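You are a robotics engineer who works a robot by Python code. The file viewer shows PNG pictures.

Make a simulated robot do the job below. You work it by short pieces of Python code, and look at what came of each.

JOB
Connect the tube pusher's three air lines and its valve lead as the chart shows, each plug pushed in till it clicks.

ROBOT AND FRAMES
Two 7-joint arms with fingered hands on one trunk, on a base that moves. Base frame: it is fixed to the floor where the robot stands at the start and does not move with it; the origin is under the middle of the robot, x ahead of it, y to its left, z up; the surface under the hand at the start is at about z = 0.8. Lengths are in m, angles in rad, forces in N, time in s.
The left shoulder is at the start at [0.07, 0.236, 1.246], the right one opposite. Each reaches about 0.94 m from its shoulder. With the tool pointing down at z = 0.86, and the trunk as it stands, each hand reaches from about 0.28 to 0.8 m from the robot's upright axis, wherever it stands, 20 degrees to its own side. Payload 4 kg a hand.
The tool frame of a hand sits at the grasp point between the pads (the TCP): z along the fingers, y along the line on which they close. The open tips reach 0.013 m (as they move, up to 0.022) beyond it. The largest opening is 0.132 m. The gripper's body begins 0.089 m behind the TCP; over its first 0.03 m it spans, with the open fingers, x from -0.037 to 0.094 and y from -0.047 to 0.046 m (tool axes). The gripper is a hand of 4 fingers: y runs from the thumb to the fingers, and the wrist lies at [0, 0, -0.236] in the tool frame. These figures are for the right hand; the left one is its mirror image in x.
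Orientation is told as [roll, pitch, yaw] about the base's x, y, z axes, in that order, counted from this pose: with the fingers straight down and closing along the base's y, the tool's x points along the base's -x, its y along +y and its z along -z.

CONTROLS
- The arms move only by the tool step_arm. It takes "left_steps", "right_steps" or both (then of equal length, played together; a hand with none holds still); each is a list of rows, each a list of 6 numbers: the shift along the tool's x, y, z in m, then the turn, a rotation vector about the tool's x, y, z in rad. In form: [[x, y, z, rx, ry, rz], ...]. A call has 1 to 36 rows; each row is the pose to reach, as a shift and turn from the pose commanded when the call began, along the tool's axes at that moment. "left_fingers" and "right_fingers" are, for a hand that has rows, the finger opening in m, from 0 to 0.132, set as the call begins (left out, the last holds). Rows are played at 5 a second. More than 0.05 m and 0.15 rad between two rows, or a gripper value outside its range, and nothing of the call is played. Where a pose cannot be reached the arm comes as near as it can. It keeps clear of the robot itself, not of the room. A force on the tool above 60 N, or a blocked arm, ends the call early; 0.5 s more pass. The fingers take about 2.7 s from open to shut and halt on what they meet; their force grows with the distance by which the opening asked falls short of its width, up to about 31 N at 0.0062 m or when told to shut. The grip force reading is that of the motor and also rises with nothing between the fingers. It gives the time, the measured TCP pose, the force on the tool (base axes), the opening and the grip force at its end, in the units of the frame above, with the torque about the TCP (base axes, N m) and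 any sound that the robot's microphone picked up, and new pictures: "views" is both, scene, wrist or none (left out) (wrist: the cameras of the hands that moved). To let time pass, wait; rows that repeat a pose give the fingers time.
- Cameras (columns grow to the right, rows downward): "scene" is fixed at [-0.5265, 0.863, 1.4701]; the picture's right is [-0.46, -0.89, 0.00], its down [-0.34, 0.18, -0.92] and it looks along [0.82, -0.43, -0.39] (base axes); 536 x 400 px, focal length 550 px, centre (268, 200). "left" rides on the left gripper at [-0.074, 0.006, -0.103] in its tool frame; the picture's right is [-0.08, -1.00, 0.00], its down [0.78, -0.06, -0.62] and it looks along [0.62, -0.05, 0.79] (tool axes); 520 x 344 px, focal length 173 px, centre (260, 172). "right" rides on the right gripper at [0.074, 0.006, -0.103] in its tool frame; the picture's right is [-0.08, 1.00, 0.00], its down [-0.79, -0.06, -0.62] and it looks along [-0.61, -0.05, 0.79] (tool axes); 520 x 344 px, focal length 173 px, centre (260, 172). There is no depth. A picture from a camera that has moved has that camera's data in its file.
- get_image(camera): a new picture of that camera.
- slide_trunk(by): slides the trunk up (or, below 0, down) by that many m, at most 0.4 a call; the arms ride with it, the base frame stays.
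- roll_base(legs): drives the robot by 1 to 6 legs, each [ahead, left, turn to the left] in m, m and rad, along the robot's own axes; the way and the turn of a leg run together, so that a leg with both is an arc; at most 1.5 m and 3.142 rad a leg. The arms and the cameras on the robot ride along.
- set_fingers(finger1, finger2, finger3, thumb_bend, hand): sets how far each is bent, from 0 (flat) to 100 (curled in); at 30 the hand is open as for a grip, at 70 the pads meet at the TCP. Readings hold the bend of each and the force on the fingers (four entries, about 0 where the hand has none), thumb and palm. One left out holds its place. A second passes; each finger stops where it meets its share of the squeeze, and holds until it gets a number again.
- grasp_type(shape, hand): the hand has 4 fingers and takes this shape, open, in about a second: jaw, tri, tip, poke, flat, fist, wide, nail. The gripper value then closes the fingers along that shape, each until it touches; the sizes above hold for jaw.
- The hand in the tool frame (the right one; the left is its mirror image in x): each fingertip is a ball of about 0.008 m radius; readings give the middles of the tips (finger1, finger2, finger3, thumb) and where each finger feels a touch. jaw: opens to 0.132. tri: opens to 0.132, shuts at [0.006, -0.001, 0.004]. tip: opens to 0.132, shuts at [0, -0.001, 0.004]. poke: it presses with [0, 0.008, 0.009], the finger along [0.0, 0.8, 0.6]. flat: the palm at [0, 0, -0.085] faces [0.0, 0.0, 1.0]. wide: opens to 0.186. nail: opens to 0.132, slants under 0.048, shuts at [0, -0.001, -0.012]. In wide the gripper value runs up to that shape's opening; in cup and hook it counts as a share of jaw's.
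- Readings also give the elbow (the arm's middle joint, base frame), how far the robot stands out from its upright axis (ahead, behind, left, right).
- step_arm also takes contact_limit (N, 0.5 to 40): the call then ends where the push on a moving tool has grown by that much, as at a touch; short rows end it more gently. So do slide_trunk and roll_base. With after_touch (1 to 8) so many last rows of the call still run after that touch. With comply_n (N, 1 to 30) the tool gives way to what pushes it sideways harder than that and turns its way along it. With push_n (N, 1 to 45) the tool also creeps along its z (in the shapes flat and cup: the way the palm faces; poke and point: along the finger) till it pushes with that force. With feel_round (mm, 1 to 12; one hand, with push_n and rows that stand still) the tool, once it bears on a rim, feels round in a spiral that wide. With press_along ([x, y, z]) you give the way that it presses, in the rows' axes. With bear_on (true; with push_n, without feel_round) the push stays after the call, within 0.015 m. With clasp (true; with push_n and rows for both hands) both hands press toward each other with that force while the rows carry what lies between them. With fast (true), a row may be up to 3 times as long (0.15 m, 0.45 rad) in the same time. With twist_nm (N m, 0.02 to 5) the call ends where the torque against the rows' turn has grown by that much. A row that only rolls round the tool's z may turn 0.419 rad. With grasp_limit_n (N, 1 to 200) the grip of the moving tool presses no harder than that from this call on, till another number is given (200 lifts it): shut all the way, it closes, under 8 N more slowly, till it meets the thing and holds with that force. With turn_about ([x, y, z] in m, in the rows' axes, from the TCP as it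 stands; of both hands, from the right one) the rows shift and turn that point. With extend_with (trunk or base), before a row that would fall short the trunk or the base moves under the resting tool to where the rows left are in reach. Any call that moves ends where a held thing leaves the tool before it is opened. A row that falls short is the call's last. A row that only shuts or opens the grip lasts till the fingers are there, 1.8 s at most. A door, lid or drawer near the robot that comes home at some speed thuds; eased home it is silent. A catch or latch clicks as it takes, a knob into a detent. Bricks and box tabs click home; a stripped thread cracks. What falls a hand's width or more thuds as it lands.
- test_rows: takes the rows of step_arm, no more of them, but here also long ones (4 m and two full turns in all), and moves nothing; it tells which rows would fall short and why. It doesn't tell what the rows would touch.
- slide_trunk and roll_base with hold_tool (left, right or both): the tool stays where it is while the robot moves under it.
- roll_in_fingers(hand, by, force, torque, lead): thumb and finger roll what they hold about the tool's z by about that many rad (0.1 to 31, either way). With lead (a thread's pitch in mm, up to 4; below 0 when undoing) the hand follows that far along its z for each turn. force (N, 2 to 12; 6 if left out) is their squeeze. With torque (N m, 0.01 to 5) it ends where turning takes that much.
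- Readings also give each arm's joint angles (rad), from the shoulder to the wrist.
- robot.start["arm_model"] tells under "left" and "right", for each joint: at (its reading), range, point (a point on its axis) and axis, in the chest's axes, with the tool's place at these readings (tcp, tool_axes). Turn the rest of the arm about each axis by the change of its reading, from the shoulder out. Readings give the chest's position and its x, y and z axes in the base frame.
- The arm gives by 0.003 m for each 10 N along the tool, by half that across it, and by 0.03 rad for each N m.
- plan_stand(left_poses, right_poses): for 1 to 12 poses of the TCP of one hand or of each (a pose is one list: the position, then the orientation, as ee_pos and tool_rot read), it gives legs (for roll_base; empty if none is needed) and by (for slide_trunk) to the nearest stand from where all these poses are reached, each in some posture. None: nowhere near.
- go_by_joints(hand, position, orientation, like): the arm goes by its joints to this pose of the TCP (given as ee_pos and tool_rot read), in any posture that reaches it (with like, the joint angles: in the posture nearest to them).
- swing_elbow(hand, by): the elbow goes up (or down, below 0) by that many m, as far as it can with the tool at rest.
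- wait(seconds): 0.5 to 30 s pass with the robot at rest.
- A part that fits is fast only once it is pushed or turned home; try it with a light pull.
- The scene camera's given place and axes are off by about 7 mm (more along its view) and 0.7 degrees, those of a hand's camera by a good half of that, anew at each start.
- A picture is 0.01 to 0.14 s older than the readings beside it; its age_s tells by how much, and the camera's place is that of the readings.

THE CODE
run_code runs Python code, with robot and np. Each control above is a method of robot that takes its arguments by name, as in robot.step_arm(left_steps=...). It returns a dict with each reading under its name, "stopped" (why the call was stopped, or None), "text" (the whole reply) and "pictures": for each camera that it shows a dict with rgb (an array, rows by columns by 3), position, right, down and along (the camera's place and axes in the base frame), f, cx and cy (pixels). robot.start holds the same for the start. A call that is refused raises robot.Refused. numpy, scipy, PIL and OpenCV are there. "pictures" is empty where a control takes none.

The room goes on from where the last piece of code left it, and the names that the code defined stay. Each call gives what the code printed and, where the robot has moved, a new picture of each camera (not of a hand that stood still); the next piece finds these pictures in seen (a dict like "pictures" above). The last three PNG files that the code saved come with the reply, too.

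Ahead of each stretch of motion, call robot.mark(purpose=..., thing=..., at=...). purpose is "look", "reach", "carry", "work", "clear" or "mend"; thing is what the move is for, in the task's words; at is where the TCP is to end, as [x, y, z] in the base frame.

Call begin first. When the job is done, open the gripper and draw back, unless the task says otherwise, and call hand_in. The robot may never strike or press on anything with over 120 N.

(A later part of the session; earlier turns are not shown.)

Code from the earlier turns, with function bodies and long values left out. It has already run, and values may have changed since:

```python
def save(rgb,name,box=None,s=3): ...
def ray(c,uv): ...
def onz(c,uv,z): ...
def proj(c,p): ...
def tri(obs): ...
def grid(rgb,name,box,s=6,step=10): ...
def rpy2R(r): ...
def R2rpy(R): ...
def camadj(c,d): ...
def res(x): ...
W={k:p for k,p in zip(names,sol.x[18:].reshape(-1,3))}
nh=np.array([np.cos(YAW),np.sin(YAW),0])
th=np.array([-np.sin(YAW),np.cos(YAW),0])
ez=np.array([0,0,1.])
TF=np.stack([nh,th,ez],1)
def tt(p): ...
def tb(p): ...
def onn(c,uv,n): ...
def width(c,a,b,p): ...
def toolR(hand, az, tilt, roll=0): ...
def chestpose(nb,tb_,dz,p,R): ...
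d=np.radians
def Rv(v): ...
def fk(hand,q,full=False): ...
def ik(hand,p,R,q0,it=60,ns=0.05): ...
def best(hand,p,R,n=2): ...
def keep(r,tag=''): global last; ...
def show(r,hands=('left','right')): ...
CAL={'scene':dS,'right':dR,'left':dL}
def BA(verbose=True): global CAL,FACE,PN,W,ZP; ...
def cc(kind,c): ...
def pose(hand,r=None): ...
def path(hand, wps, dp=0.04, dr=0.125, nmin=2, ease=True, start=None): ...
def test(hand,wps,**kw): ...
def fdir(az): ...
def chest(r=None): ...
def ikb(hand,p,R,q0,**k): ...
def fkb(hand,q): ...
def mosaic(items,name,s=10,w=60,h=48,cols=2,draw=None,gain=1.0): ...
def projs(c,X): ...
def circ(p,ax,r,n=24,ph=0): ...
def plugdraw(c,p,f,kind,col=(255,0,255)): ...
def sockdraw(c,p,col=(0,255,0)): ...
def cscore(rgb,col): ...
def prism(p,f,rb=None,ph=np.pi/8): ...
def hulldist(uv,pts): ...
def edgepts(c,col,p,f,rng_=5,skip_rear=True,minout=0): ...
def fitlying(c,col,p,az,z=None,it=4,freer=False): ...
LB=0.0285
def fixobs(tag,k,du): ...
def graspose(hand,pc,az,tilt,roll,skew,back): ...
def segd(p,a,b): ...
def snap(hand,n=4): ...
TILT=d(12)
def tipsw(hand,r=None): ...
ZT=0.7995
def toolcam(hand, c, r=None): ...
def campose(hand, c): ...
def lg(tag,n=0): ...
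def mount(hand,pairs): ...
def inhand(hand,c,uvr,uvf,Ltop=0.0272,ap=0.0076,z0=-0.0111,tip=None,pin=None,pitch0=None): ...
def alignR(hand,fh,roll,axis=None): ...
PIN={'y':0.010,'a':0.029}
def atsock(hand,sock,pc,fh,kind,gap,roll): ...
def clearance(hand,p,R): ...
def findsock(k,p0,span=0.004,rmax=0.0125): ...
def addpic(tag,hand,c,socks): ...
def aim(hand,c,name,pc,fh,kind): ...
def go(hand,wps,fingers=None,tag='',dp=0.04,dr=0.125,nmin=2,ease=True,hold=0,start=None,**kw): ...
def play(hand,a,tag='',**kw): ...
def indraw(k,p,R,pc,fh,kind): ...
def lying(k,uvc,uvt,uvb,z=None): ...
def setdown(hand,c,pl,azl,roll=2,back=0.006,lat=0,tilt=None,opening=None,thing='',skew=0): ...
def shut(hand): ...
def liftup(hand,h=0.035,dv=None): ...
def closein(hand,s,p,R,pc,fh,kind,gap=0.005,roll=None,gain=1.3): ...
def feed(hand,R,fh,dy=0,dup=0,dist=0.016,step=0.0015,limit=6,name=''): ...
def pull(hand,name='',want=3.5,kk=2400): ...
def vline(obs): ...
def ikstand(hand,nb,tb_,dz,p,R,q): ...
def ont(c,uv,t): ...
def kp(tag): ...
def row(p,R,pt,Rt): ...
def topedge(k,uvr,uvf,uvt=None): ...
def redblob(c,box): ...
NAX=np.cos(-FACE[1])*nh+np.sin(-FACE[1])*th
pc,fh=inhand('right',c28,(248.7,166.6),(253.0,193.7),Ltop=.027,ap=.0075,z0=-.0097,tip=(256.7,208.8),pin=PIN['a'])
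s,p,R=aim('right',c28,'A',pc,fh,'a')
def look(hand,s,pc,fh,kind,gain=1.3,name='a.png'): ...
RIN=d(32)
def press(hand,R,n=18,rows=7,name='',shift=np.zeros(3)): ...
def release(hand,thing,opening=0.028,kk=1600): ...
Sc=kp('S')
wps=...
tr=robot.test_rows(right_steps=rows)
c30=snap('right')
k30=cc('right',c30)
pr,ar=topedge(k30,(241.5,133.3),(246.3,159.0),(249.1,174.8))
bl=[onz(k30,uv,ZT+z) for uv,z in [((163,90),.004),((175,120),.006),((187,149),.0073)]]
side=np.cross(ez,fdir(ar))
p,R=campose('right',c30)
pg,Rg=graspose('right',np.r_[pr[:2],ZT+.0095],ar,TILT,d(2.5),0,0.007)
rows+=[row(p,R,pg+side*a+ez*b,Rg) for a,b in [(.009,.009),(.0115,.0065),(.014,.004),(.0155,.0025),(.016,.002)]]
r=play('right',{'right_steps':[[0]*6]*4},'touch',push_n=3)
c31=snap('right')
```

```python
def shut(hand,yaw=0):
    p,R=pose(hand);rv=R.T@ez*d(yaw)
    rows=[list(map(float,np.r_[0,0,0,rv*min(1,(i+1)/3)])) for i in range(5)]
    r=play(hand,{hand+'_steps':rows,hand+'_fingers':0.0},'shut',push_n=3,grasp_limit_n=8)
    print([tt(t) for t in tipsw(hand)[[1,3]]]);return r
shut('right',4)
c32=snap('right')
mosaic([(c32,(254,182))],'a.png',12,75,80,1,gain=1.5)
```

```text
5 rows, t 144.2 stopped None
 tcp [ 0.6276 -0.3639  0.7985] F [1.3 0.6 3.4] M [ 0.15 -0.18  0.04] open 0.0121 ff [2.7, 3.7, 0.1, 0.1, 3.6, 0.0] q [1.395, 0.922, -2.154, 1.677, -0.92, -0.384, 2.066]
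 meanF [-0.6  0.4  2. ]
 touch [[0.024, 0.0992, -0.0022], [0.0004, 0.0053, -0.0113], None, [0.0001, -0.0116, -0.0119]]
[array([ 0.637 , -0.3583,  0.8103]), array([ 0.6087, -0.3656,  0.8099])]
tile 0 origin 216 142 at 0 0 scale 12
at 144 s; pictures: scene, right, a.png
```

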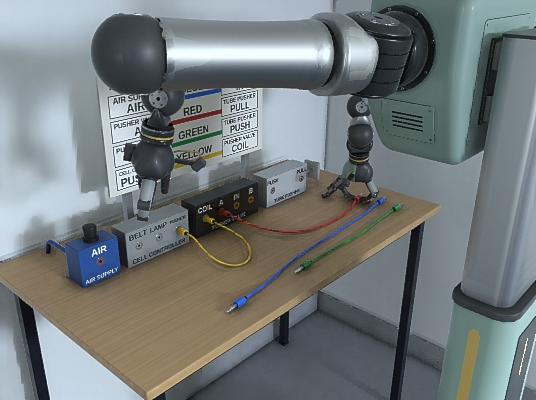

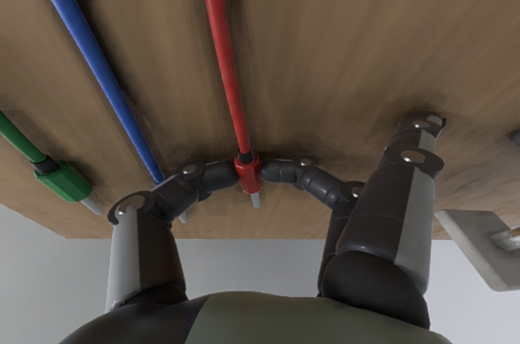

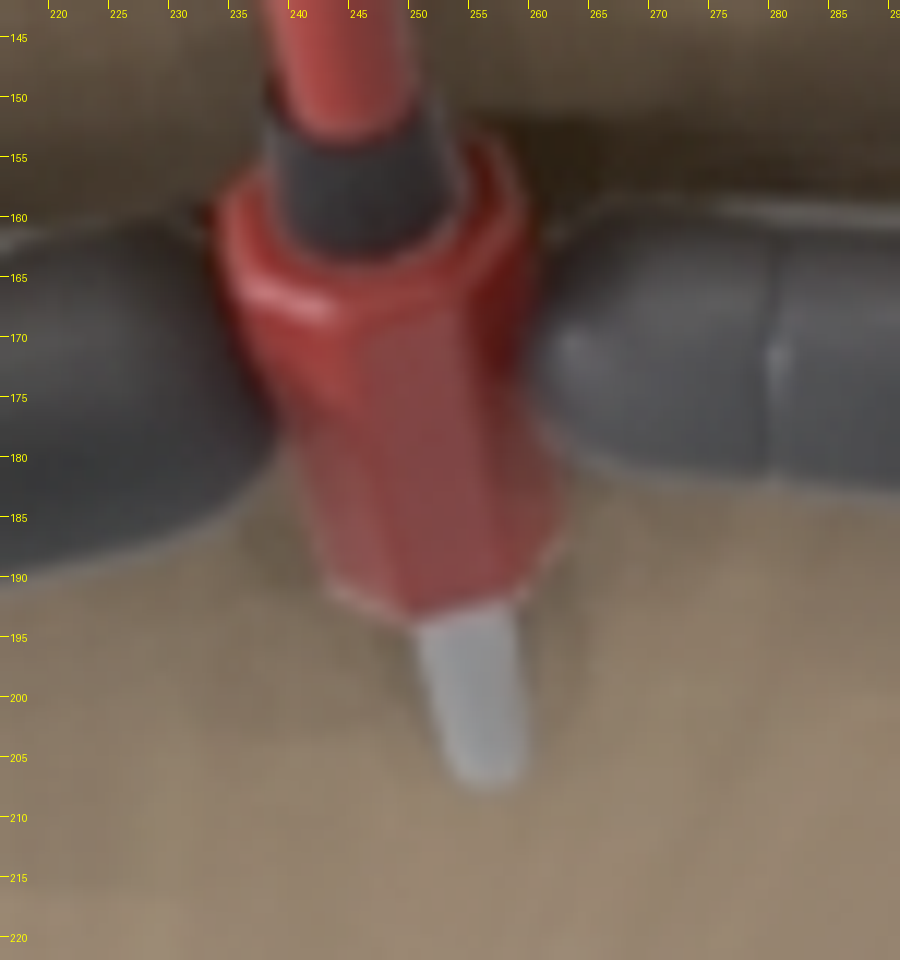

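```python
pc,fh=inhand('right',c32,(247.0,169.0),(253.1,193.5),Ltop=.027,ap=.0075,z0=-.0097,tip=(256.8,206.2),pin=PIN['a'])
ps,Rs=atsock('right',W['PULL'],pc,fh,'a',0.028,RIN)
robot.mark(purpose='carry',thing='red air line, plug to PULL',at=[float(x) for x in ps])
liftup('right')
p,R=pose('right')
if min(np.array(last['right_finger forces'])[[1,4]])>8:
    wps=[(tb((0.655,-0.32,0.865)),toolR('right',d(-32),TILT,d(20))),(ps,Rs)]
    r=go('right',wps,dp=0.025,tag='to PULL',hold=1)
c33=snap('right');k33=cc('right',c33)
mosaic([(c33,(254,192),sockdraw(k33,W['PULL']))],'a.png',12,80,95,1,gain=1.3)
```

```text
in hand: centre [-0.0058 -0.0038 -0.0085] skew 1.0 tilt 10.9 res [ 0.5 -0.3 -1.2  0.8  0.2  1.  -0.5]
7 rows, t 145.9 stopped None
 tcp [ 0.6244 -0.3637  0.8318] F [-0.3 -0.6 -0.3] M [ 0.    0.   -0.03] open 0.0084 ff [0.0, 14.1, 0.0, 0.0, 14.1, 0.0] q [1.457, 0.972, -2.126, 1.761, -1.011, -0.382, 2.096]
 touch [None, [0.0001, 0.0055, -0.0117], None, [-0.0002, -0.0096, -0.0124]]
[0.0, 14.1, 0.0, 0.0, 14.1, 0.1] [[0.023, 0.0957, -0.0068], [0.0004, 0.0104, -0.0114], [-0.023, 0.1017, -0.0126], [0.0003, -0.016, -0.0127]]
15 rows, t 150.3 stopped None
 tcp [ 0.7184 -0.2872  0.8452] F [-1.   0.5  0. ] M [ 0.   -0.05 -0.03] open 0.1016 ff [0.0, 13.7, 0.0, 0.0, 13.7, 0.0] q [1.388, 1.004, -2.14, 1.417, -0.391, 0.398, 0.616]
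 touch [None, [0.0001, 0.0046, -0.0121], None, [0.0001, -0.0104, -0.0122]]
tile 0 origin 214 144 at 0 0 scale 12
at 150 s; pictures: scene, right, a.png
```

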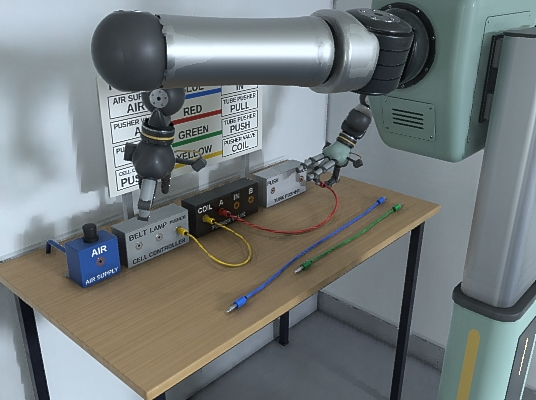

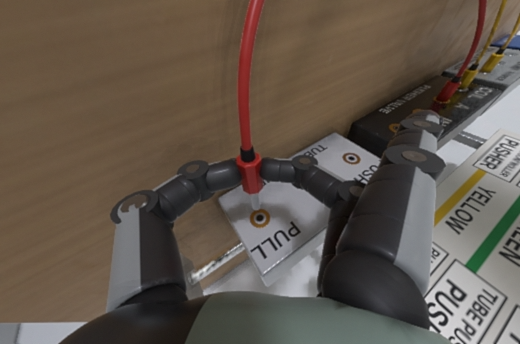

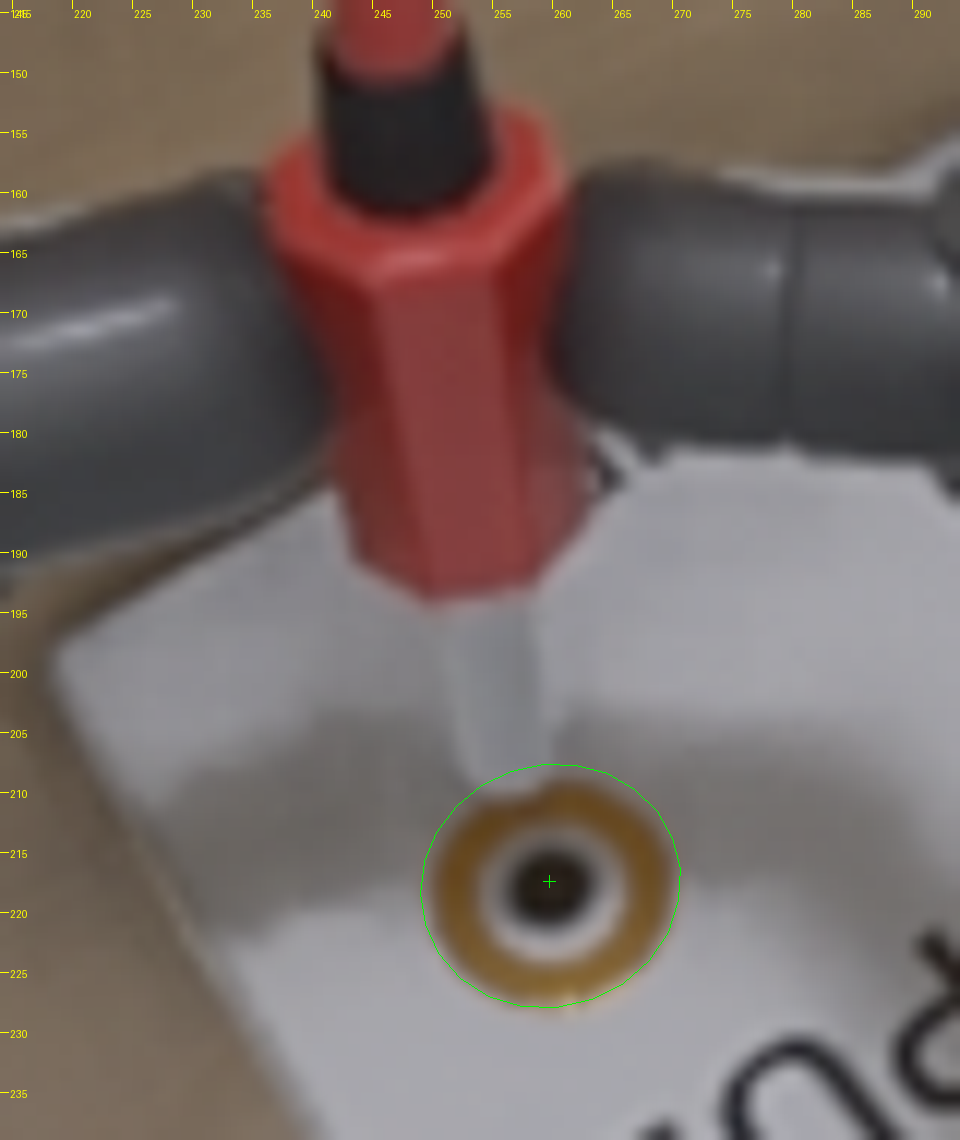

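```python
addpic('R33','right',c33,['PULL','PUSH']);BA(False);print(CAL['right'],FACE)
NAX=np.cos(-FACE[1])*nh+np.sin(-FACE[1])*th
pc,fh=inhand('right',c33,(248.5,167.4),(252.8,193.6),Ltop=.027,ap=.0075,z0=-.0097,tip=(256.0,208.8),pin=PIN['a'])
s,p,R=aim('right',c33,'PULL',pc,fh,'a')
c,k,p,R=closein('right',s,p,R,pc,fh,'a',gap=0.004,gain=1.2)
```

```text
PULL off mm [-0.  -0.2  0.3] px [259.8 217.7] q 0.48
PUSH off mm [-0.  -0.3  0.5] px [351.5 158.4] q 0.14
[ 0.0036  0.0032  0.004  -0.0029 -0.0014 -0.0038] [0.7944 0.0053 0.8493]
in hand: centre [-0.0053 -0.0032 -0.0087] skew -0.8 tilt 7.7 res [ 0.2 -0.8 -0.4  1.7  0.5  0.3 -1.1]
socket - tip (along, left, up) mm [27.5  2.9 -3.4] axis error deg [-3.6  1.9] q 0.48
6 rows, t 151.9 stopped None
 tcp [ 0.7426 -0.2883  0.8424] F [-0.2  0.5 -0.1] M [ 0.03 -0.01 -0.03] open 0.1017 ff [0.1, 13.6, 0.1, 0.0, 13.7, 0.1] q [1.389, 0.894, -2.147, 1.25, -0.44, 0.529, 0.583]
 touch [None, [0.0006, 0.0052, -0.0123], None, [0.0007, -0.01, -0.0116]]
socket - tip [1.8 0.4 0.6] px sock [257.0549 209.6802] tip [256.1335 208.373 ] axis at face [256.2892 209.4595]
tile 0 origin 218 150 at 0 0 scale 13
at 152 s; pictures: scene, right, a.png
```

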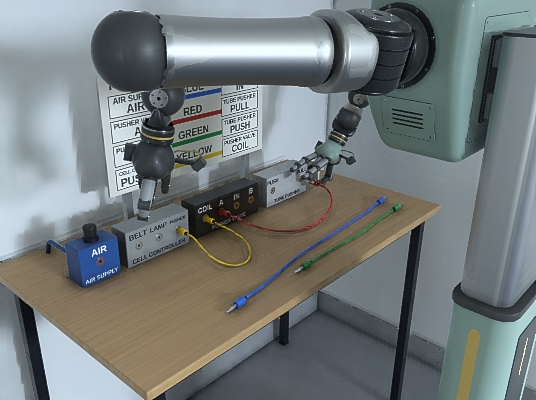

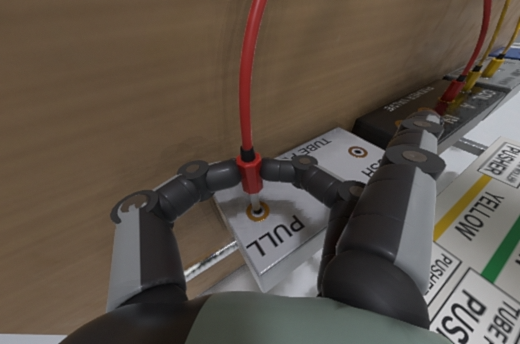

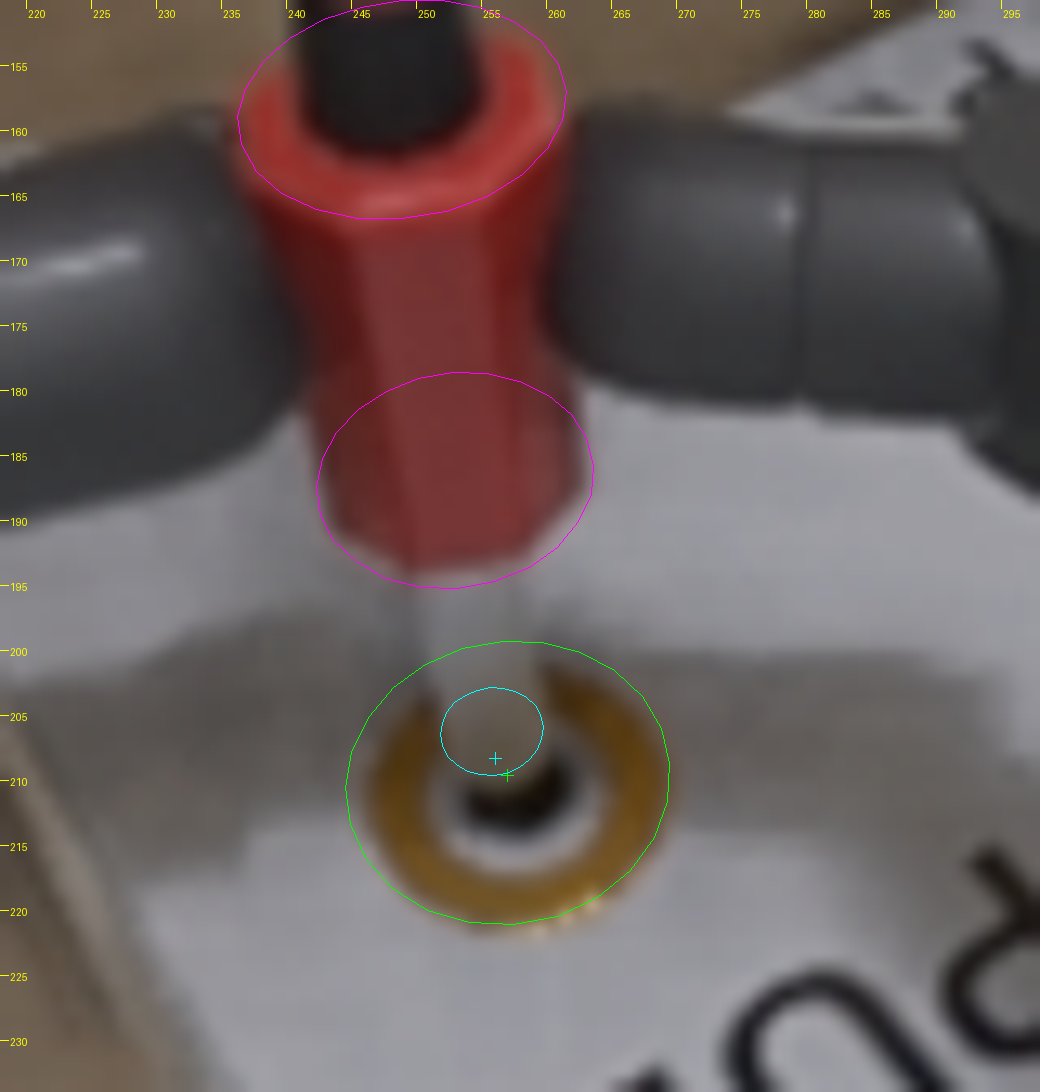

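```python
robot.mark(purpose='work',thing='red air line, plug into PULL',at=[float(x) for x in p+NAX*0.033])
r=feed('right',R,fh,dy=0.0008,dup=0.0,dist=0.036,step=0.0018,name='PULL')
c,k,p,R=look('right',s,pc,fh,'a',1.2,'b.png')
depth=-(s-(p+R@(pc+fh*(LB/2+PIN['a']))))@NAX
def sideload(hand):
    F=np.array(last[hand+'_wrist_force']);return F-NAX*(F@NAX)
if depth>0.007:
    r=press('right',R,n=22,rows=11,name='PULL',shift=R.T@(sideload('right')/2500-th*0.0007+ez*0.0005))
    c,k,p,R=look('right',s,pc,fh,'a',1.2)
```

```text
21 rows, t 156.2 stopped stopped in row 19 (right hand): the force on the tool changed by as much as was asked; the commanded pose now lies on the row's line, as far along as the tool got
 tcp [ 0.7674 -0.2867  0.8427] F [-1.2 -0.1  0.3] M [ 0.02 -0.04 -0.02] open 0.1016 ff [0.1, 13.6, 0.0, 0.0, 13.8, 0.0] q [1.372, 0.829, -2.133, 1.14, -0.45, 0.583, 0.585]
 touch [None, [0.0, 0.0053, -0.0121], None, [0.0004, -0.0091, -0.0114]]
  > stopped in row 19 (right hand): the force on the tool changed by as much as was asked; the commanded pose now lies on the row's line, as far along as the tool got
socket - tip [-22.1  -1.3   2.8] px sock [254.2154 196.3183] tip [256.1335 208.373 ] axis at face [253.9358 193.0438]
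tile 0 origin 218 150 at 0 0 scale 13
11 rows, t 158.7 stopped None
 tcp [ 0.7819 -0.2878  0.8414] F [-18.1   1.3   0.4] M [-0.04 -0.21 -0.11] open 0.1012 ff [0.1, 14.5, 0.1, 0.0, 13.1, 0.1] q [1.36, 0.756, -2.136, 1.019, -0.469, 0.651, 0.579]
 meanF [-14.8   0.9   0.8]
 touch [None, [0.0, 0.0063, -0.0118], None, [0.0003, -0.0095, -0.013]]
  > heard: snap
socket - tip [-39.3  -1.8   1.8] px sock [250.9027 180.6169] tip [256.1335 208.373 ] axis at face [251.8274 178.3373]
tile 0 origin 218 150 at 0 0 scale 13
at 159 s; pictures: scene, right, b.png, a.png
```

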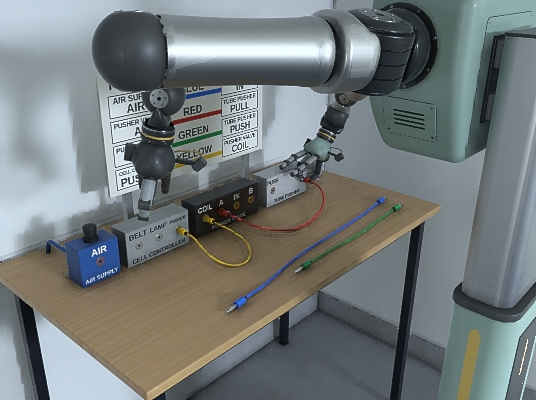

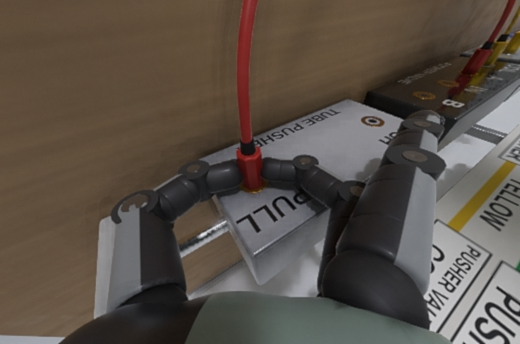

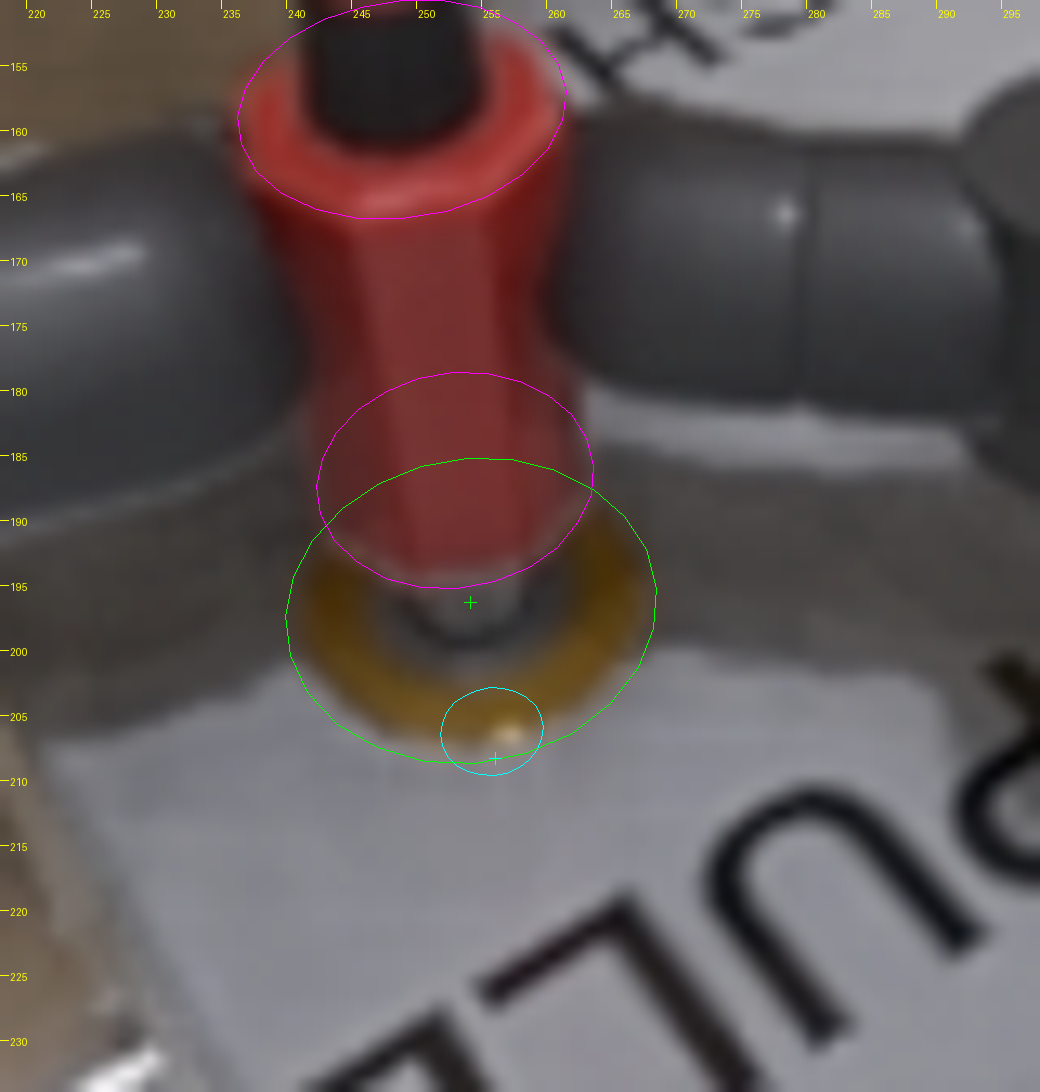

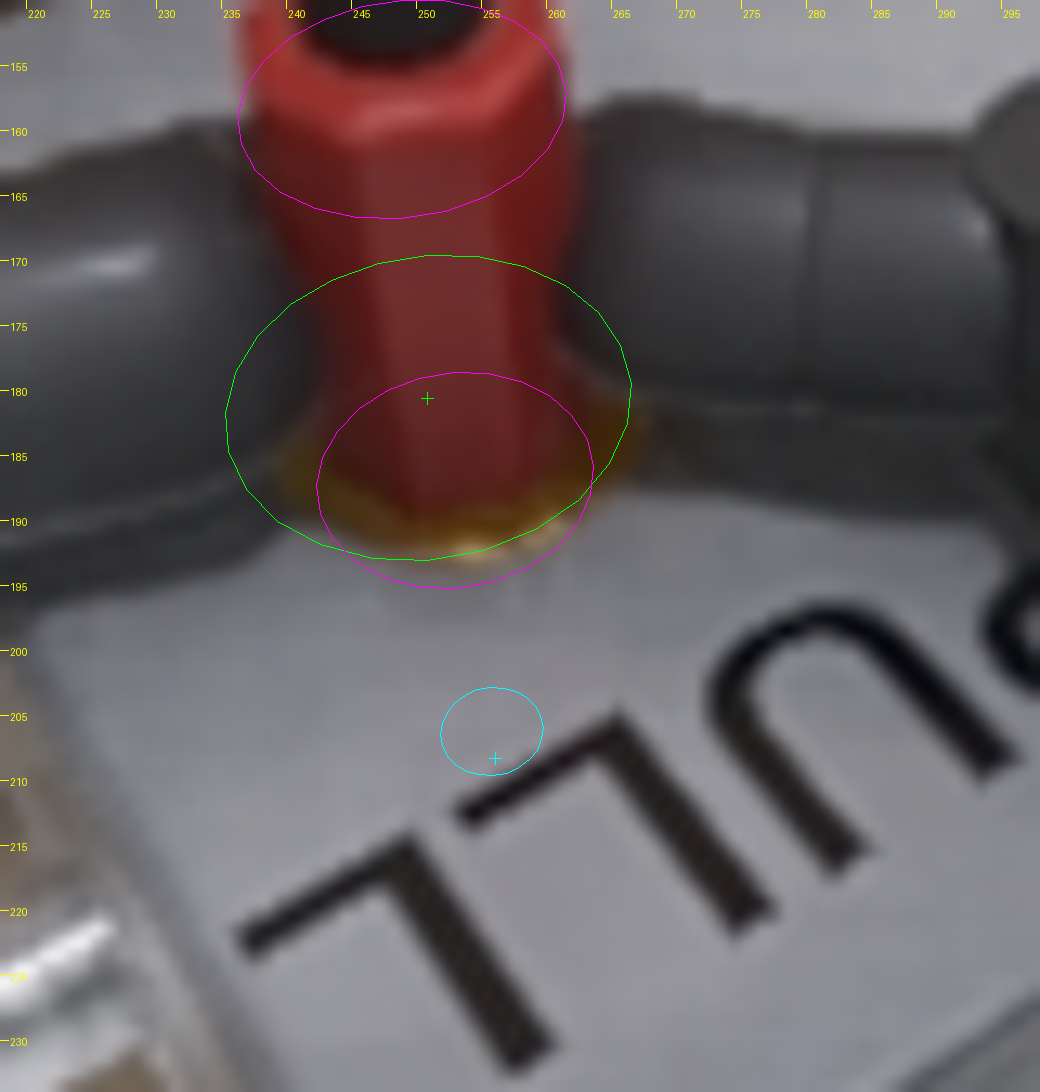

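```python
r=pull('right','PULL',want=3.5,kk=1750)
if np.array(r['right_wrist_force'])@NAX<1.2: r=pull('right','PULL',want=3.5,kk=1750)
c,k,p,R=look('right',s,pc,fh,'a',1.3)
if np.array(r['right_wrist_force'])@NAX>1.0: release('right','red air line, plug in PULL')
sc=snap('scene');mosaic([(sc,(335,225))],'b.png',8,170,110,1)
```

```text
5 rows, t 159.8 stopped None
 tcp [ 0.7813 -0.2869  0.8421] F [ 3.1 -1.7 -2.4] M [0.02 0.   0.01] open 0.1013 ff [0.0, 12.1, 0.0, 0.1, 14.1, 0.0] q [1.368, 0.784, -2.129, 1.066, -0.468, 0.62, 0.574]
 touch [None, [0.0007, 0.0055, -0.0107], None, [0.0001, -0.0087, -0.011]]
 drew back 12.4 moved [-0.6  0.9  0.7]
socket - tip [-38.2  -1.8   1.7] px sock [251.125  181.8312] tip [256.1335 208.373 ] axis at face [251.9746 179.3643]
tile 0 origin 218 150 at 0 0 scale 13
3 rows, t 160.9 stopped None
 tcp [ 0.7811 -0.2855  0.8422] F [-0.8  0.1 -0.5] M [-0.02 -0.    0.  ] open 0.0206 ff [0.0, 0.0, 0.0, 0.1, 0.0, 0.0] q [1.365, 0.78, -2.129, 1.061, -0.468, 0.625, 0.572]
 meanF [ 0.8 -0.6  0.1]
tile 0 origin 250 170 at 0 0 scale 8
at 161 s; pictures: scene, right, a.png, b.png
```

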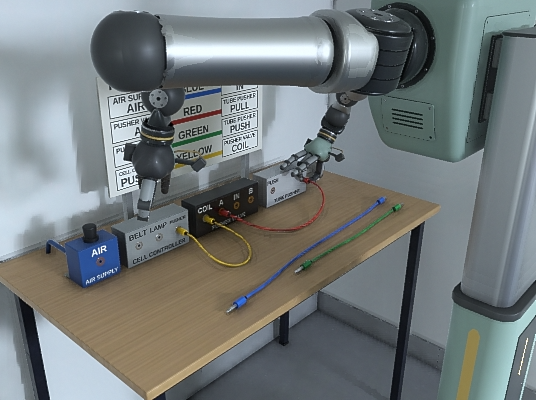

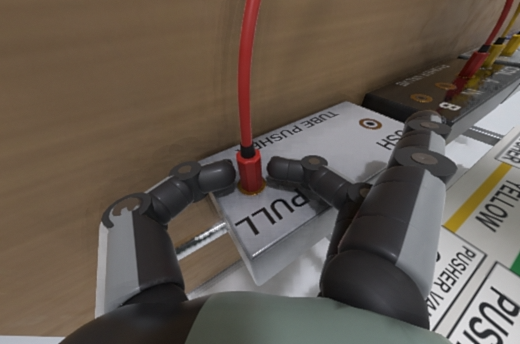

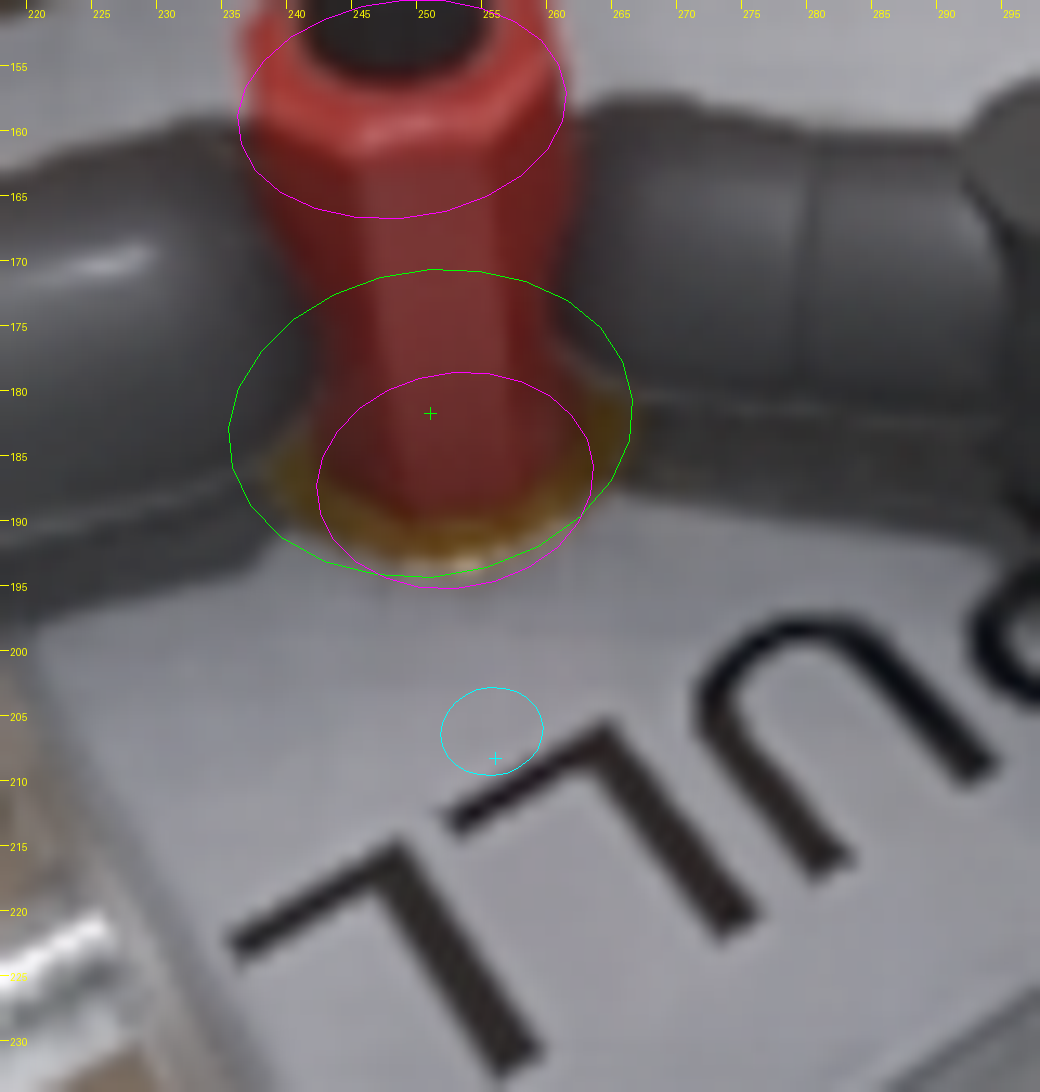

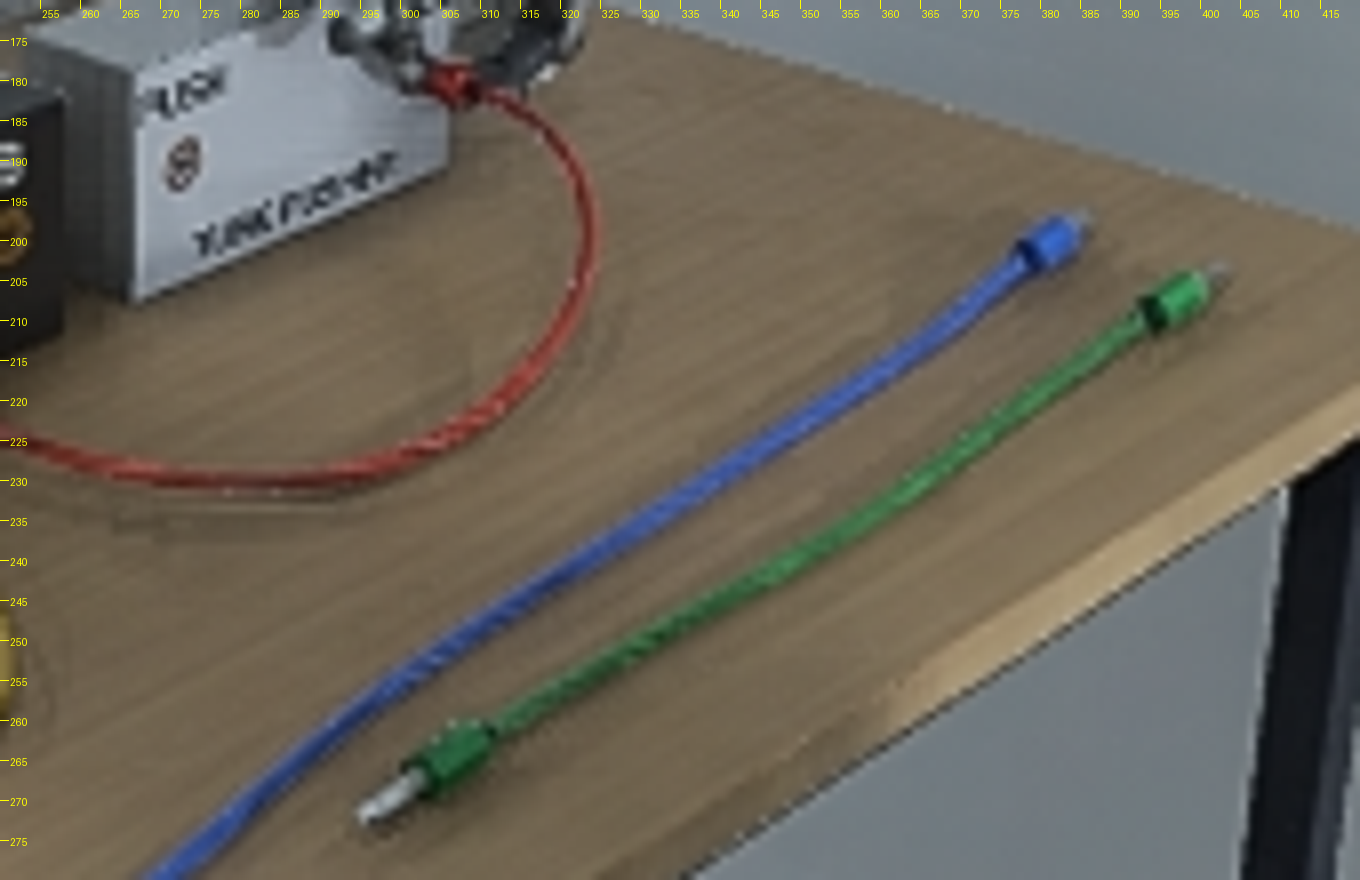

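```python
def paths2(wl,wr,dp=0.035,dr=0.125,sl=None,sr=None):
    a=path('left',wl,dp,dr,start=sl);b=path('right',wr,dp,dr,start=sr);N=max(len(a),len(b))
    return path('left',wl,dp,dr,nmin=N,start=sl),path('right',wr,dp,dr,nmin=N,start=sr)
def play2(a,tag,**kw):
    r=keep(robot.step_arm(**a,**kw),tag);print(len(a['left_steps']),'rows, t',r['time'],'stopped',r['stopped'])
    for h in ('left','right'):
        print(' ',h,'tcp',tt(r[h+'_ee_pos']),'F',np.round(TF.T@np.array(r[h+'_wrist_force']),1),'open',r[h+'_opening'],'ff',r[h+'_finger forces'],'q',r[h+'_joint angles'],'tips z',tipsw(h)[:,2])
    for l in r['text'].split('\n'):
        if not l.startswith(('left_','right_','time','trunk','robot x','stands','chest','left joints','right joints')):print('  >',l)
    return r
bL=W['blueL'].copy();aL=d(95);bR=W['blueR'].copy();aR=d(-84.5)
pgl,Rgl=graspose('left',np.r_[bL[:2],ZT+.0095],aL,TILT,d(2),0,0.006)
pgr,Rgr=graspose('right',np.r_[bR[:2],ZT+.0095]+nh*0.004,aR,TILT,d(2.5),0,0.006)
p,R=pose('right')
wr=[(p+R@np.array([0,0,-.05])-nh*0.02,R),(tb((0.64,-0.385,0.90)),toolR('right',d(-50),TILT,d(12))),(pgr+ez*0.037,Rgr)]
wl=[(pgl+ez*0.11+nh*.015+th*.03,toolR('left',d(80),TILT,0)),(pgl+ez*0.037,Rgl)]
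a,b=paths2(wl,wr);tr=robot.test_rows(left_steps=a,right_steps=b);print(len(a),tr['text'])
robot.mark(purpose='reach',thing='blue air line, both plugs',at=[float(x) for x in pgr])
if 'fall short' not in tr['text']:
    r=play2(dict(left_steps=a,right_steps=b,left_fingers=0.028,right_fingers=0.028),'pre blue')
cl=snap('left');cr=snap('right');kl=cc('left',cl);kr=cc('right',cr)
mosaic([(cl,(266,145),plugdraw(kl,bL,fdir(aL),'a')),(cr,(246,145),plugdraw(kr,bR,fdir(aR),'a'))],'a.png',11,64,84,2,gain=1.4)
```

```text
16 every row is in reach
left fingertips at the last pose, as now bent (base frame): [[0.475, 0.458, 0.844], [0.393, 0.445, 0.845], [0.456, 0.499, 0.854], [0.351, 0.425, 0.845]]
right fingertips at the last pose, as now bent (base frame): [[0.752, -0.12, 0.843], [0.69, -0.174, 0.845], [0.773, -0.159, 0.857], [0.65, -0.192, 0.845]]
16 rows, t 164.7 stopped None
  left tcp [0.4988 0.2848 0.8319] F [ 0.7 -0.6  0.3] open 0.0282 ff [0.1, 0.0, 0.0, 0.0, 0.1, 0.1] q [1.082, 0.785, -1.777, 2.07, -1.464, -0.637, 3.019] tips z [0.8424 0.8436 0.8518 0.8421]
  right tcp [ 0.5722 -0.4021  0.8349] F [ 0.2 -0.3 -0.1] open 0.0275 ff [0.1, 0.0, 0.0, 0.0, 0.0, 0.0] q [1.424, 1.138, -2.119, 1.861, -0.998, -0.443, 2.164] tips z [0.8474 0.8454 0.8576 0.8458]
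tile 0 origin 234 103 at 0 0 scale 11
tile 1 origin 214 103 at 704 0 scale 11
at 165 s; pictures: scene, right, left, a.png
```

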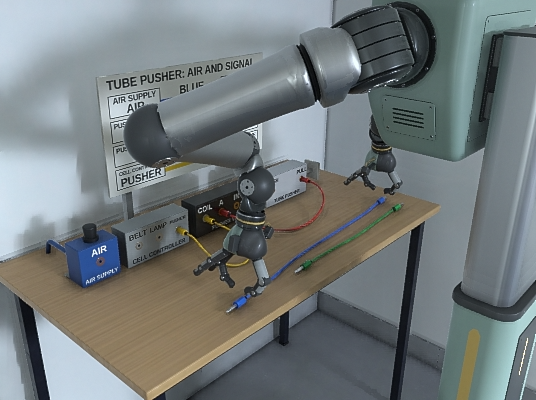

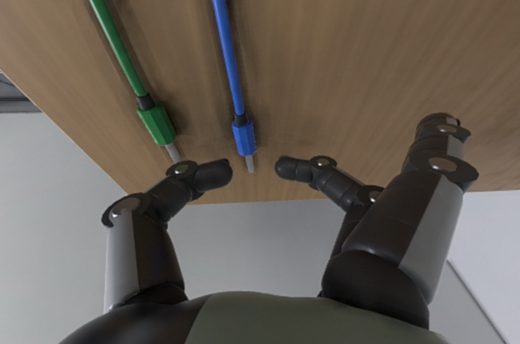

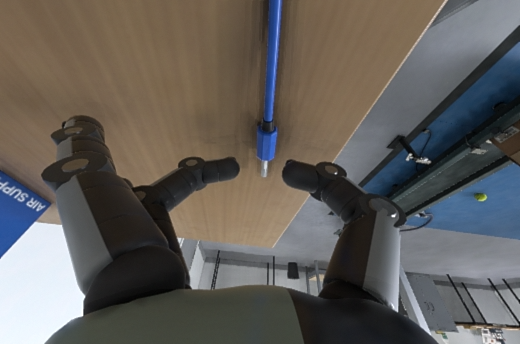

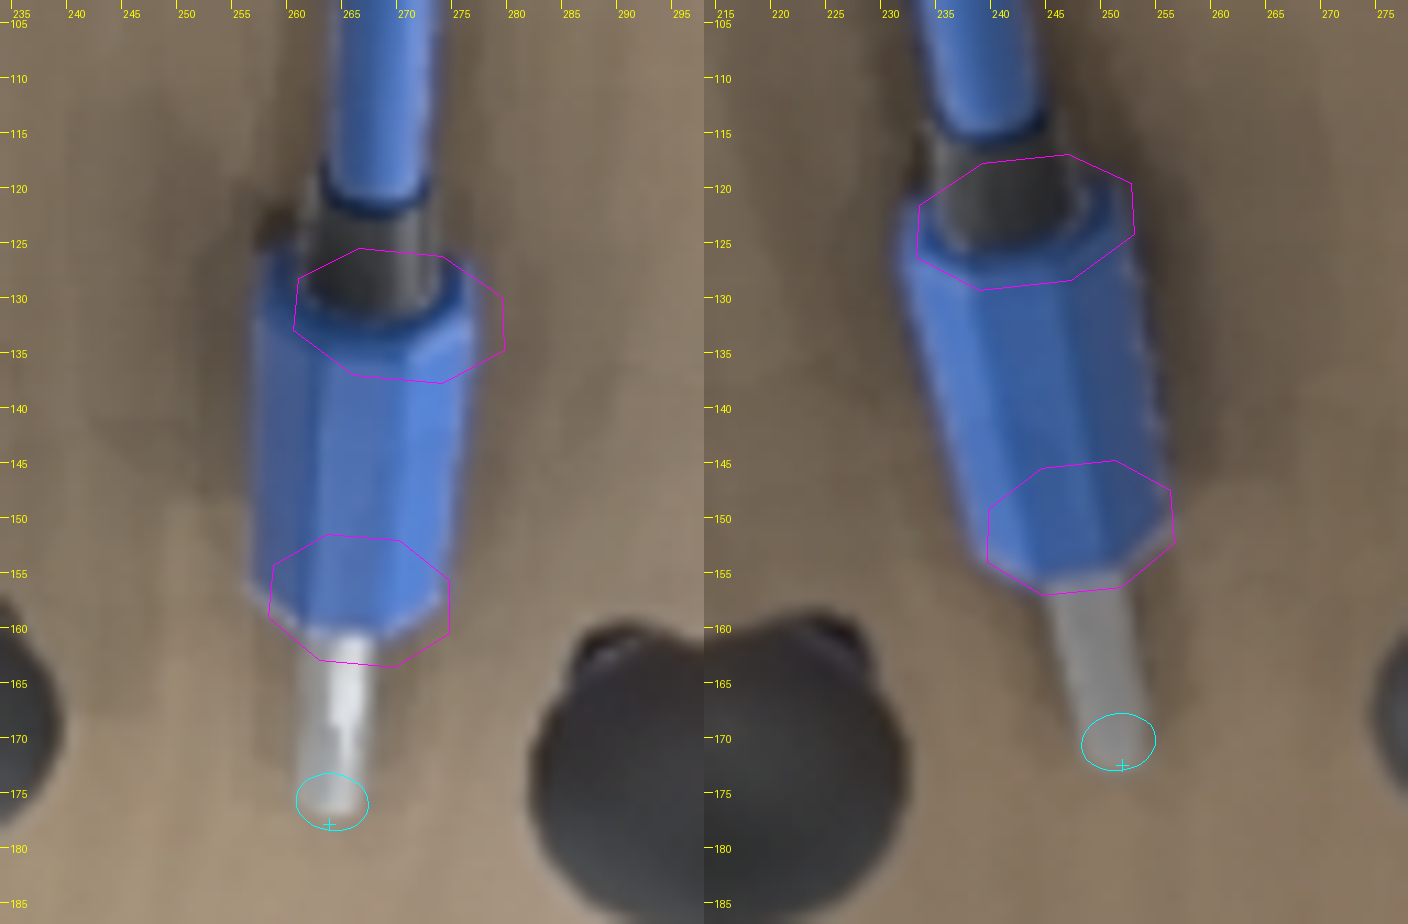

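```python
bL,aL=topedge(kl,(267.0,136.0),(265.3,160.8),(264.3,176.3));bR,aR=topedge(kr,(242.2,129.6),(248.0,155.7),(251.5,171.8))
aL=d(92);aR=d(-81.5)
sl=campose('left',cl);sr=campose('right',cr)
pgl,Rgl=graspose('left',np.r_[bL[:2],ZT+.0095],aL,TILT,d(2),0,0.0065)
pgr,Rgr=graspose('right',np.r_[bR[:2],ZT+.0095]+nh*0.004,aR,TILT,d(2.5),0,0.0065)
a,b=paths2([(pgl+ez*0.002,Rgl)],[(pgr+ez*0.0025,Rgr)],dp=0.012,sl=sl,sr=sr)
tr=robot.test_rows(left_steps=a,right_steps=b);print(tr['text'])
if 'fall short' not in tr['text']:
    r=play2(dict(left_steps=a,right_steps=b),'down blue')
    r=play2(dict(left_steps=[[0]*6]*4,right_steps=[[0]*6]*4),'touch',push_n=3)
cl1=snap('left');cr1=snap('right')
mosaic([(cl1,(264,180)),(cr1,(250,180))],'a.png',9,80,80,2,gain=1.4)
```

```text
plug [0.4972 0.2874 0.807 ] az 97.5 top len 0.0267
 by tip: az 97.7 len 0.0439
plug [ 0.5651 -0.4038  0.807 ] az -83.0 top len 0.0269
 by tip: az -84.4 len 0.0437
every row is in reach
left fingertips at the last pose, as now bent (base frame): [[0.476, 0.452, 0.811], [0.393, 0.443, 0.812], [0.459, 0.493, 0.821], [0.351, 0.425, 0.811]]
right fingertips at the last pose, as now bent (base frame): [[0.749, -0.112, 0.811], [0.689, -0.17, 0.81], [0.771, -0.151, 0.821], [0.648, -0.192, 0.811]]
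5 rows, t 166.9 stopped None
  left tcp [0.4972 0.2869 0.7999] F [ 0.1 -0.1  0.5] open 0.0283 ff [0.0, 0.0, 0.0, 0.0, 0.5, 0.0] q [1.129, 0.742, -1.941, 1.998, -1.302, -0.66, 2.932] tips z [0.8107 0.8116 0.8203 0.81  ]
  right tcp [ 0.5703 -0.399   0.7995] F [ 0.  -0.2  0.7] open 0.0275 ff [0.0, 0.0, 0.0, 0.0, 0.0, 0.0] q [1.349, 1.082, -2.138, 1.785, -0.904, -0.454, 2.084] tips z [0.8105 0.8097 0.8208 0.8107]
4 rows, t 168.2 stopped None
  left tcp [0.4972 0.2868 0.7988] F [-0.3  0.7  0.9] open 0.0286 ff [0.0, 0.1, 0.0, 0.0, 1.6, 0.1] q [1.127, 0.742, -1.941, 1.997, -1.299, -0.661, 2.929] tips z [0.8096 0.8105 0.8192 0.8104]
  right tcp [ 0.5717 -0.3996  0.7986] F [-0.1 -0.5  2.2] open 0.0275 ff [0.0, 0.0, 0.1, 0.0, 2.7, 0.0] q [1.344, 1.08, -2.136, 1.78, -0.902, -0.452, 2.082] tips z [0.8096 0.8088 0.8199 0.8106]
tile 0 origin 224 140 at 0 0 scale 9
tile 1 origin 210 140 at 720 0 scale 9
at 168 s; pictures: scene, right, left, a.png
```

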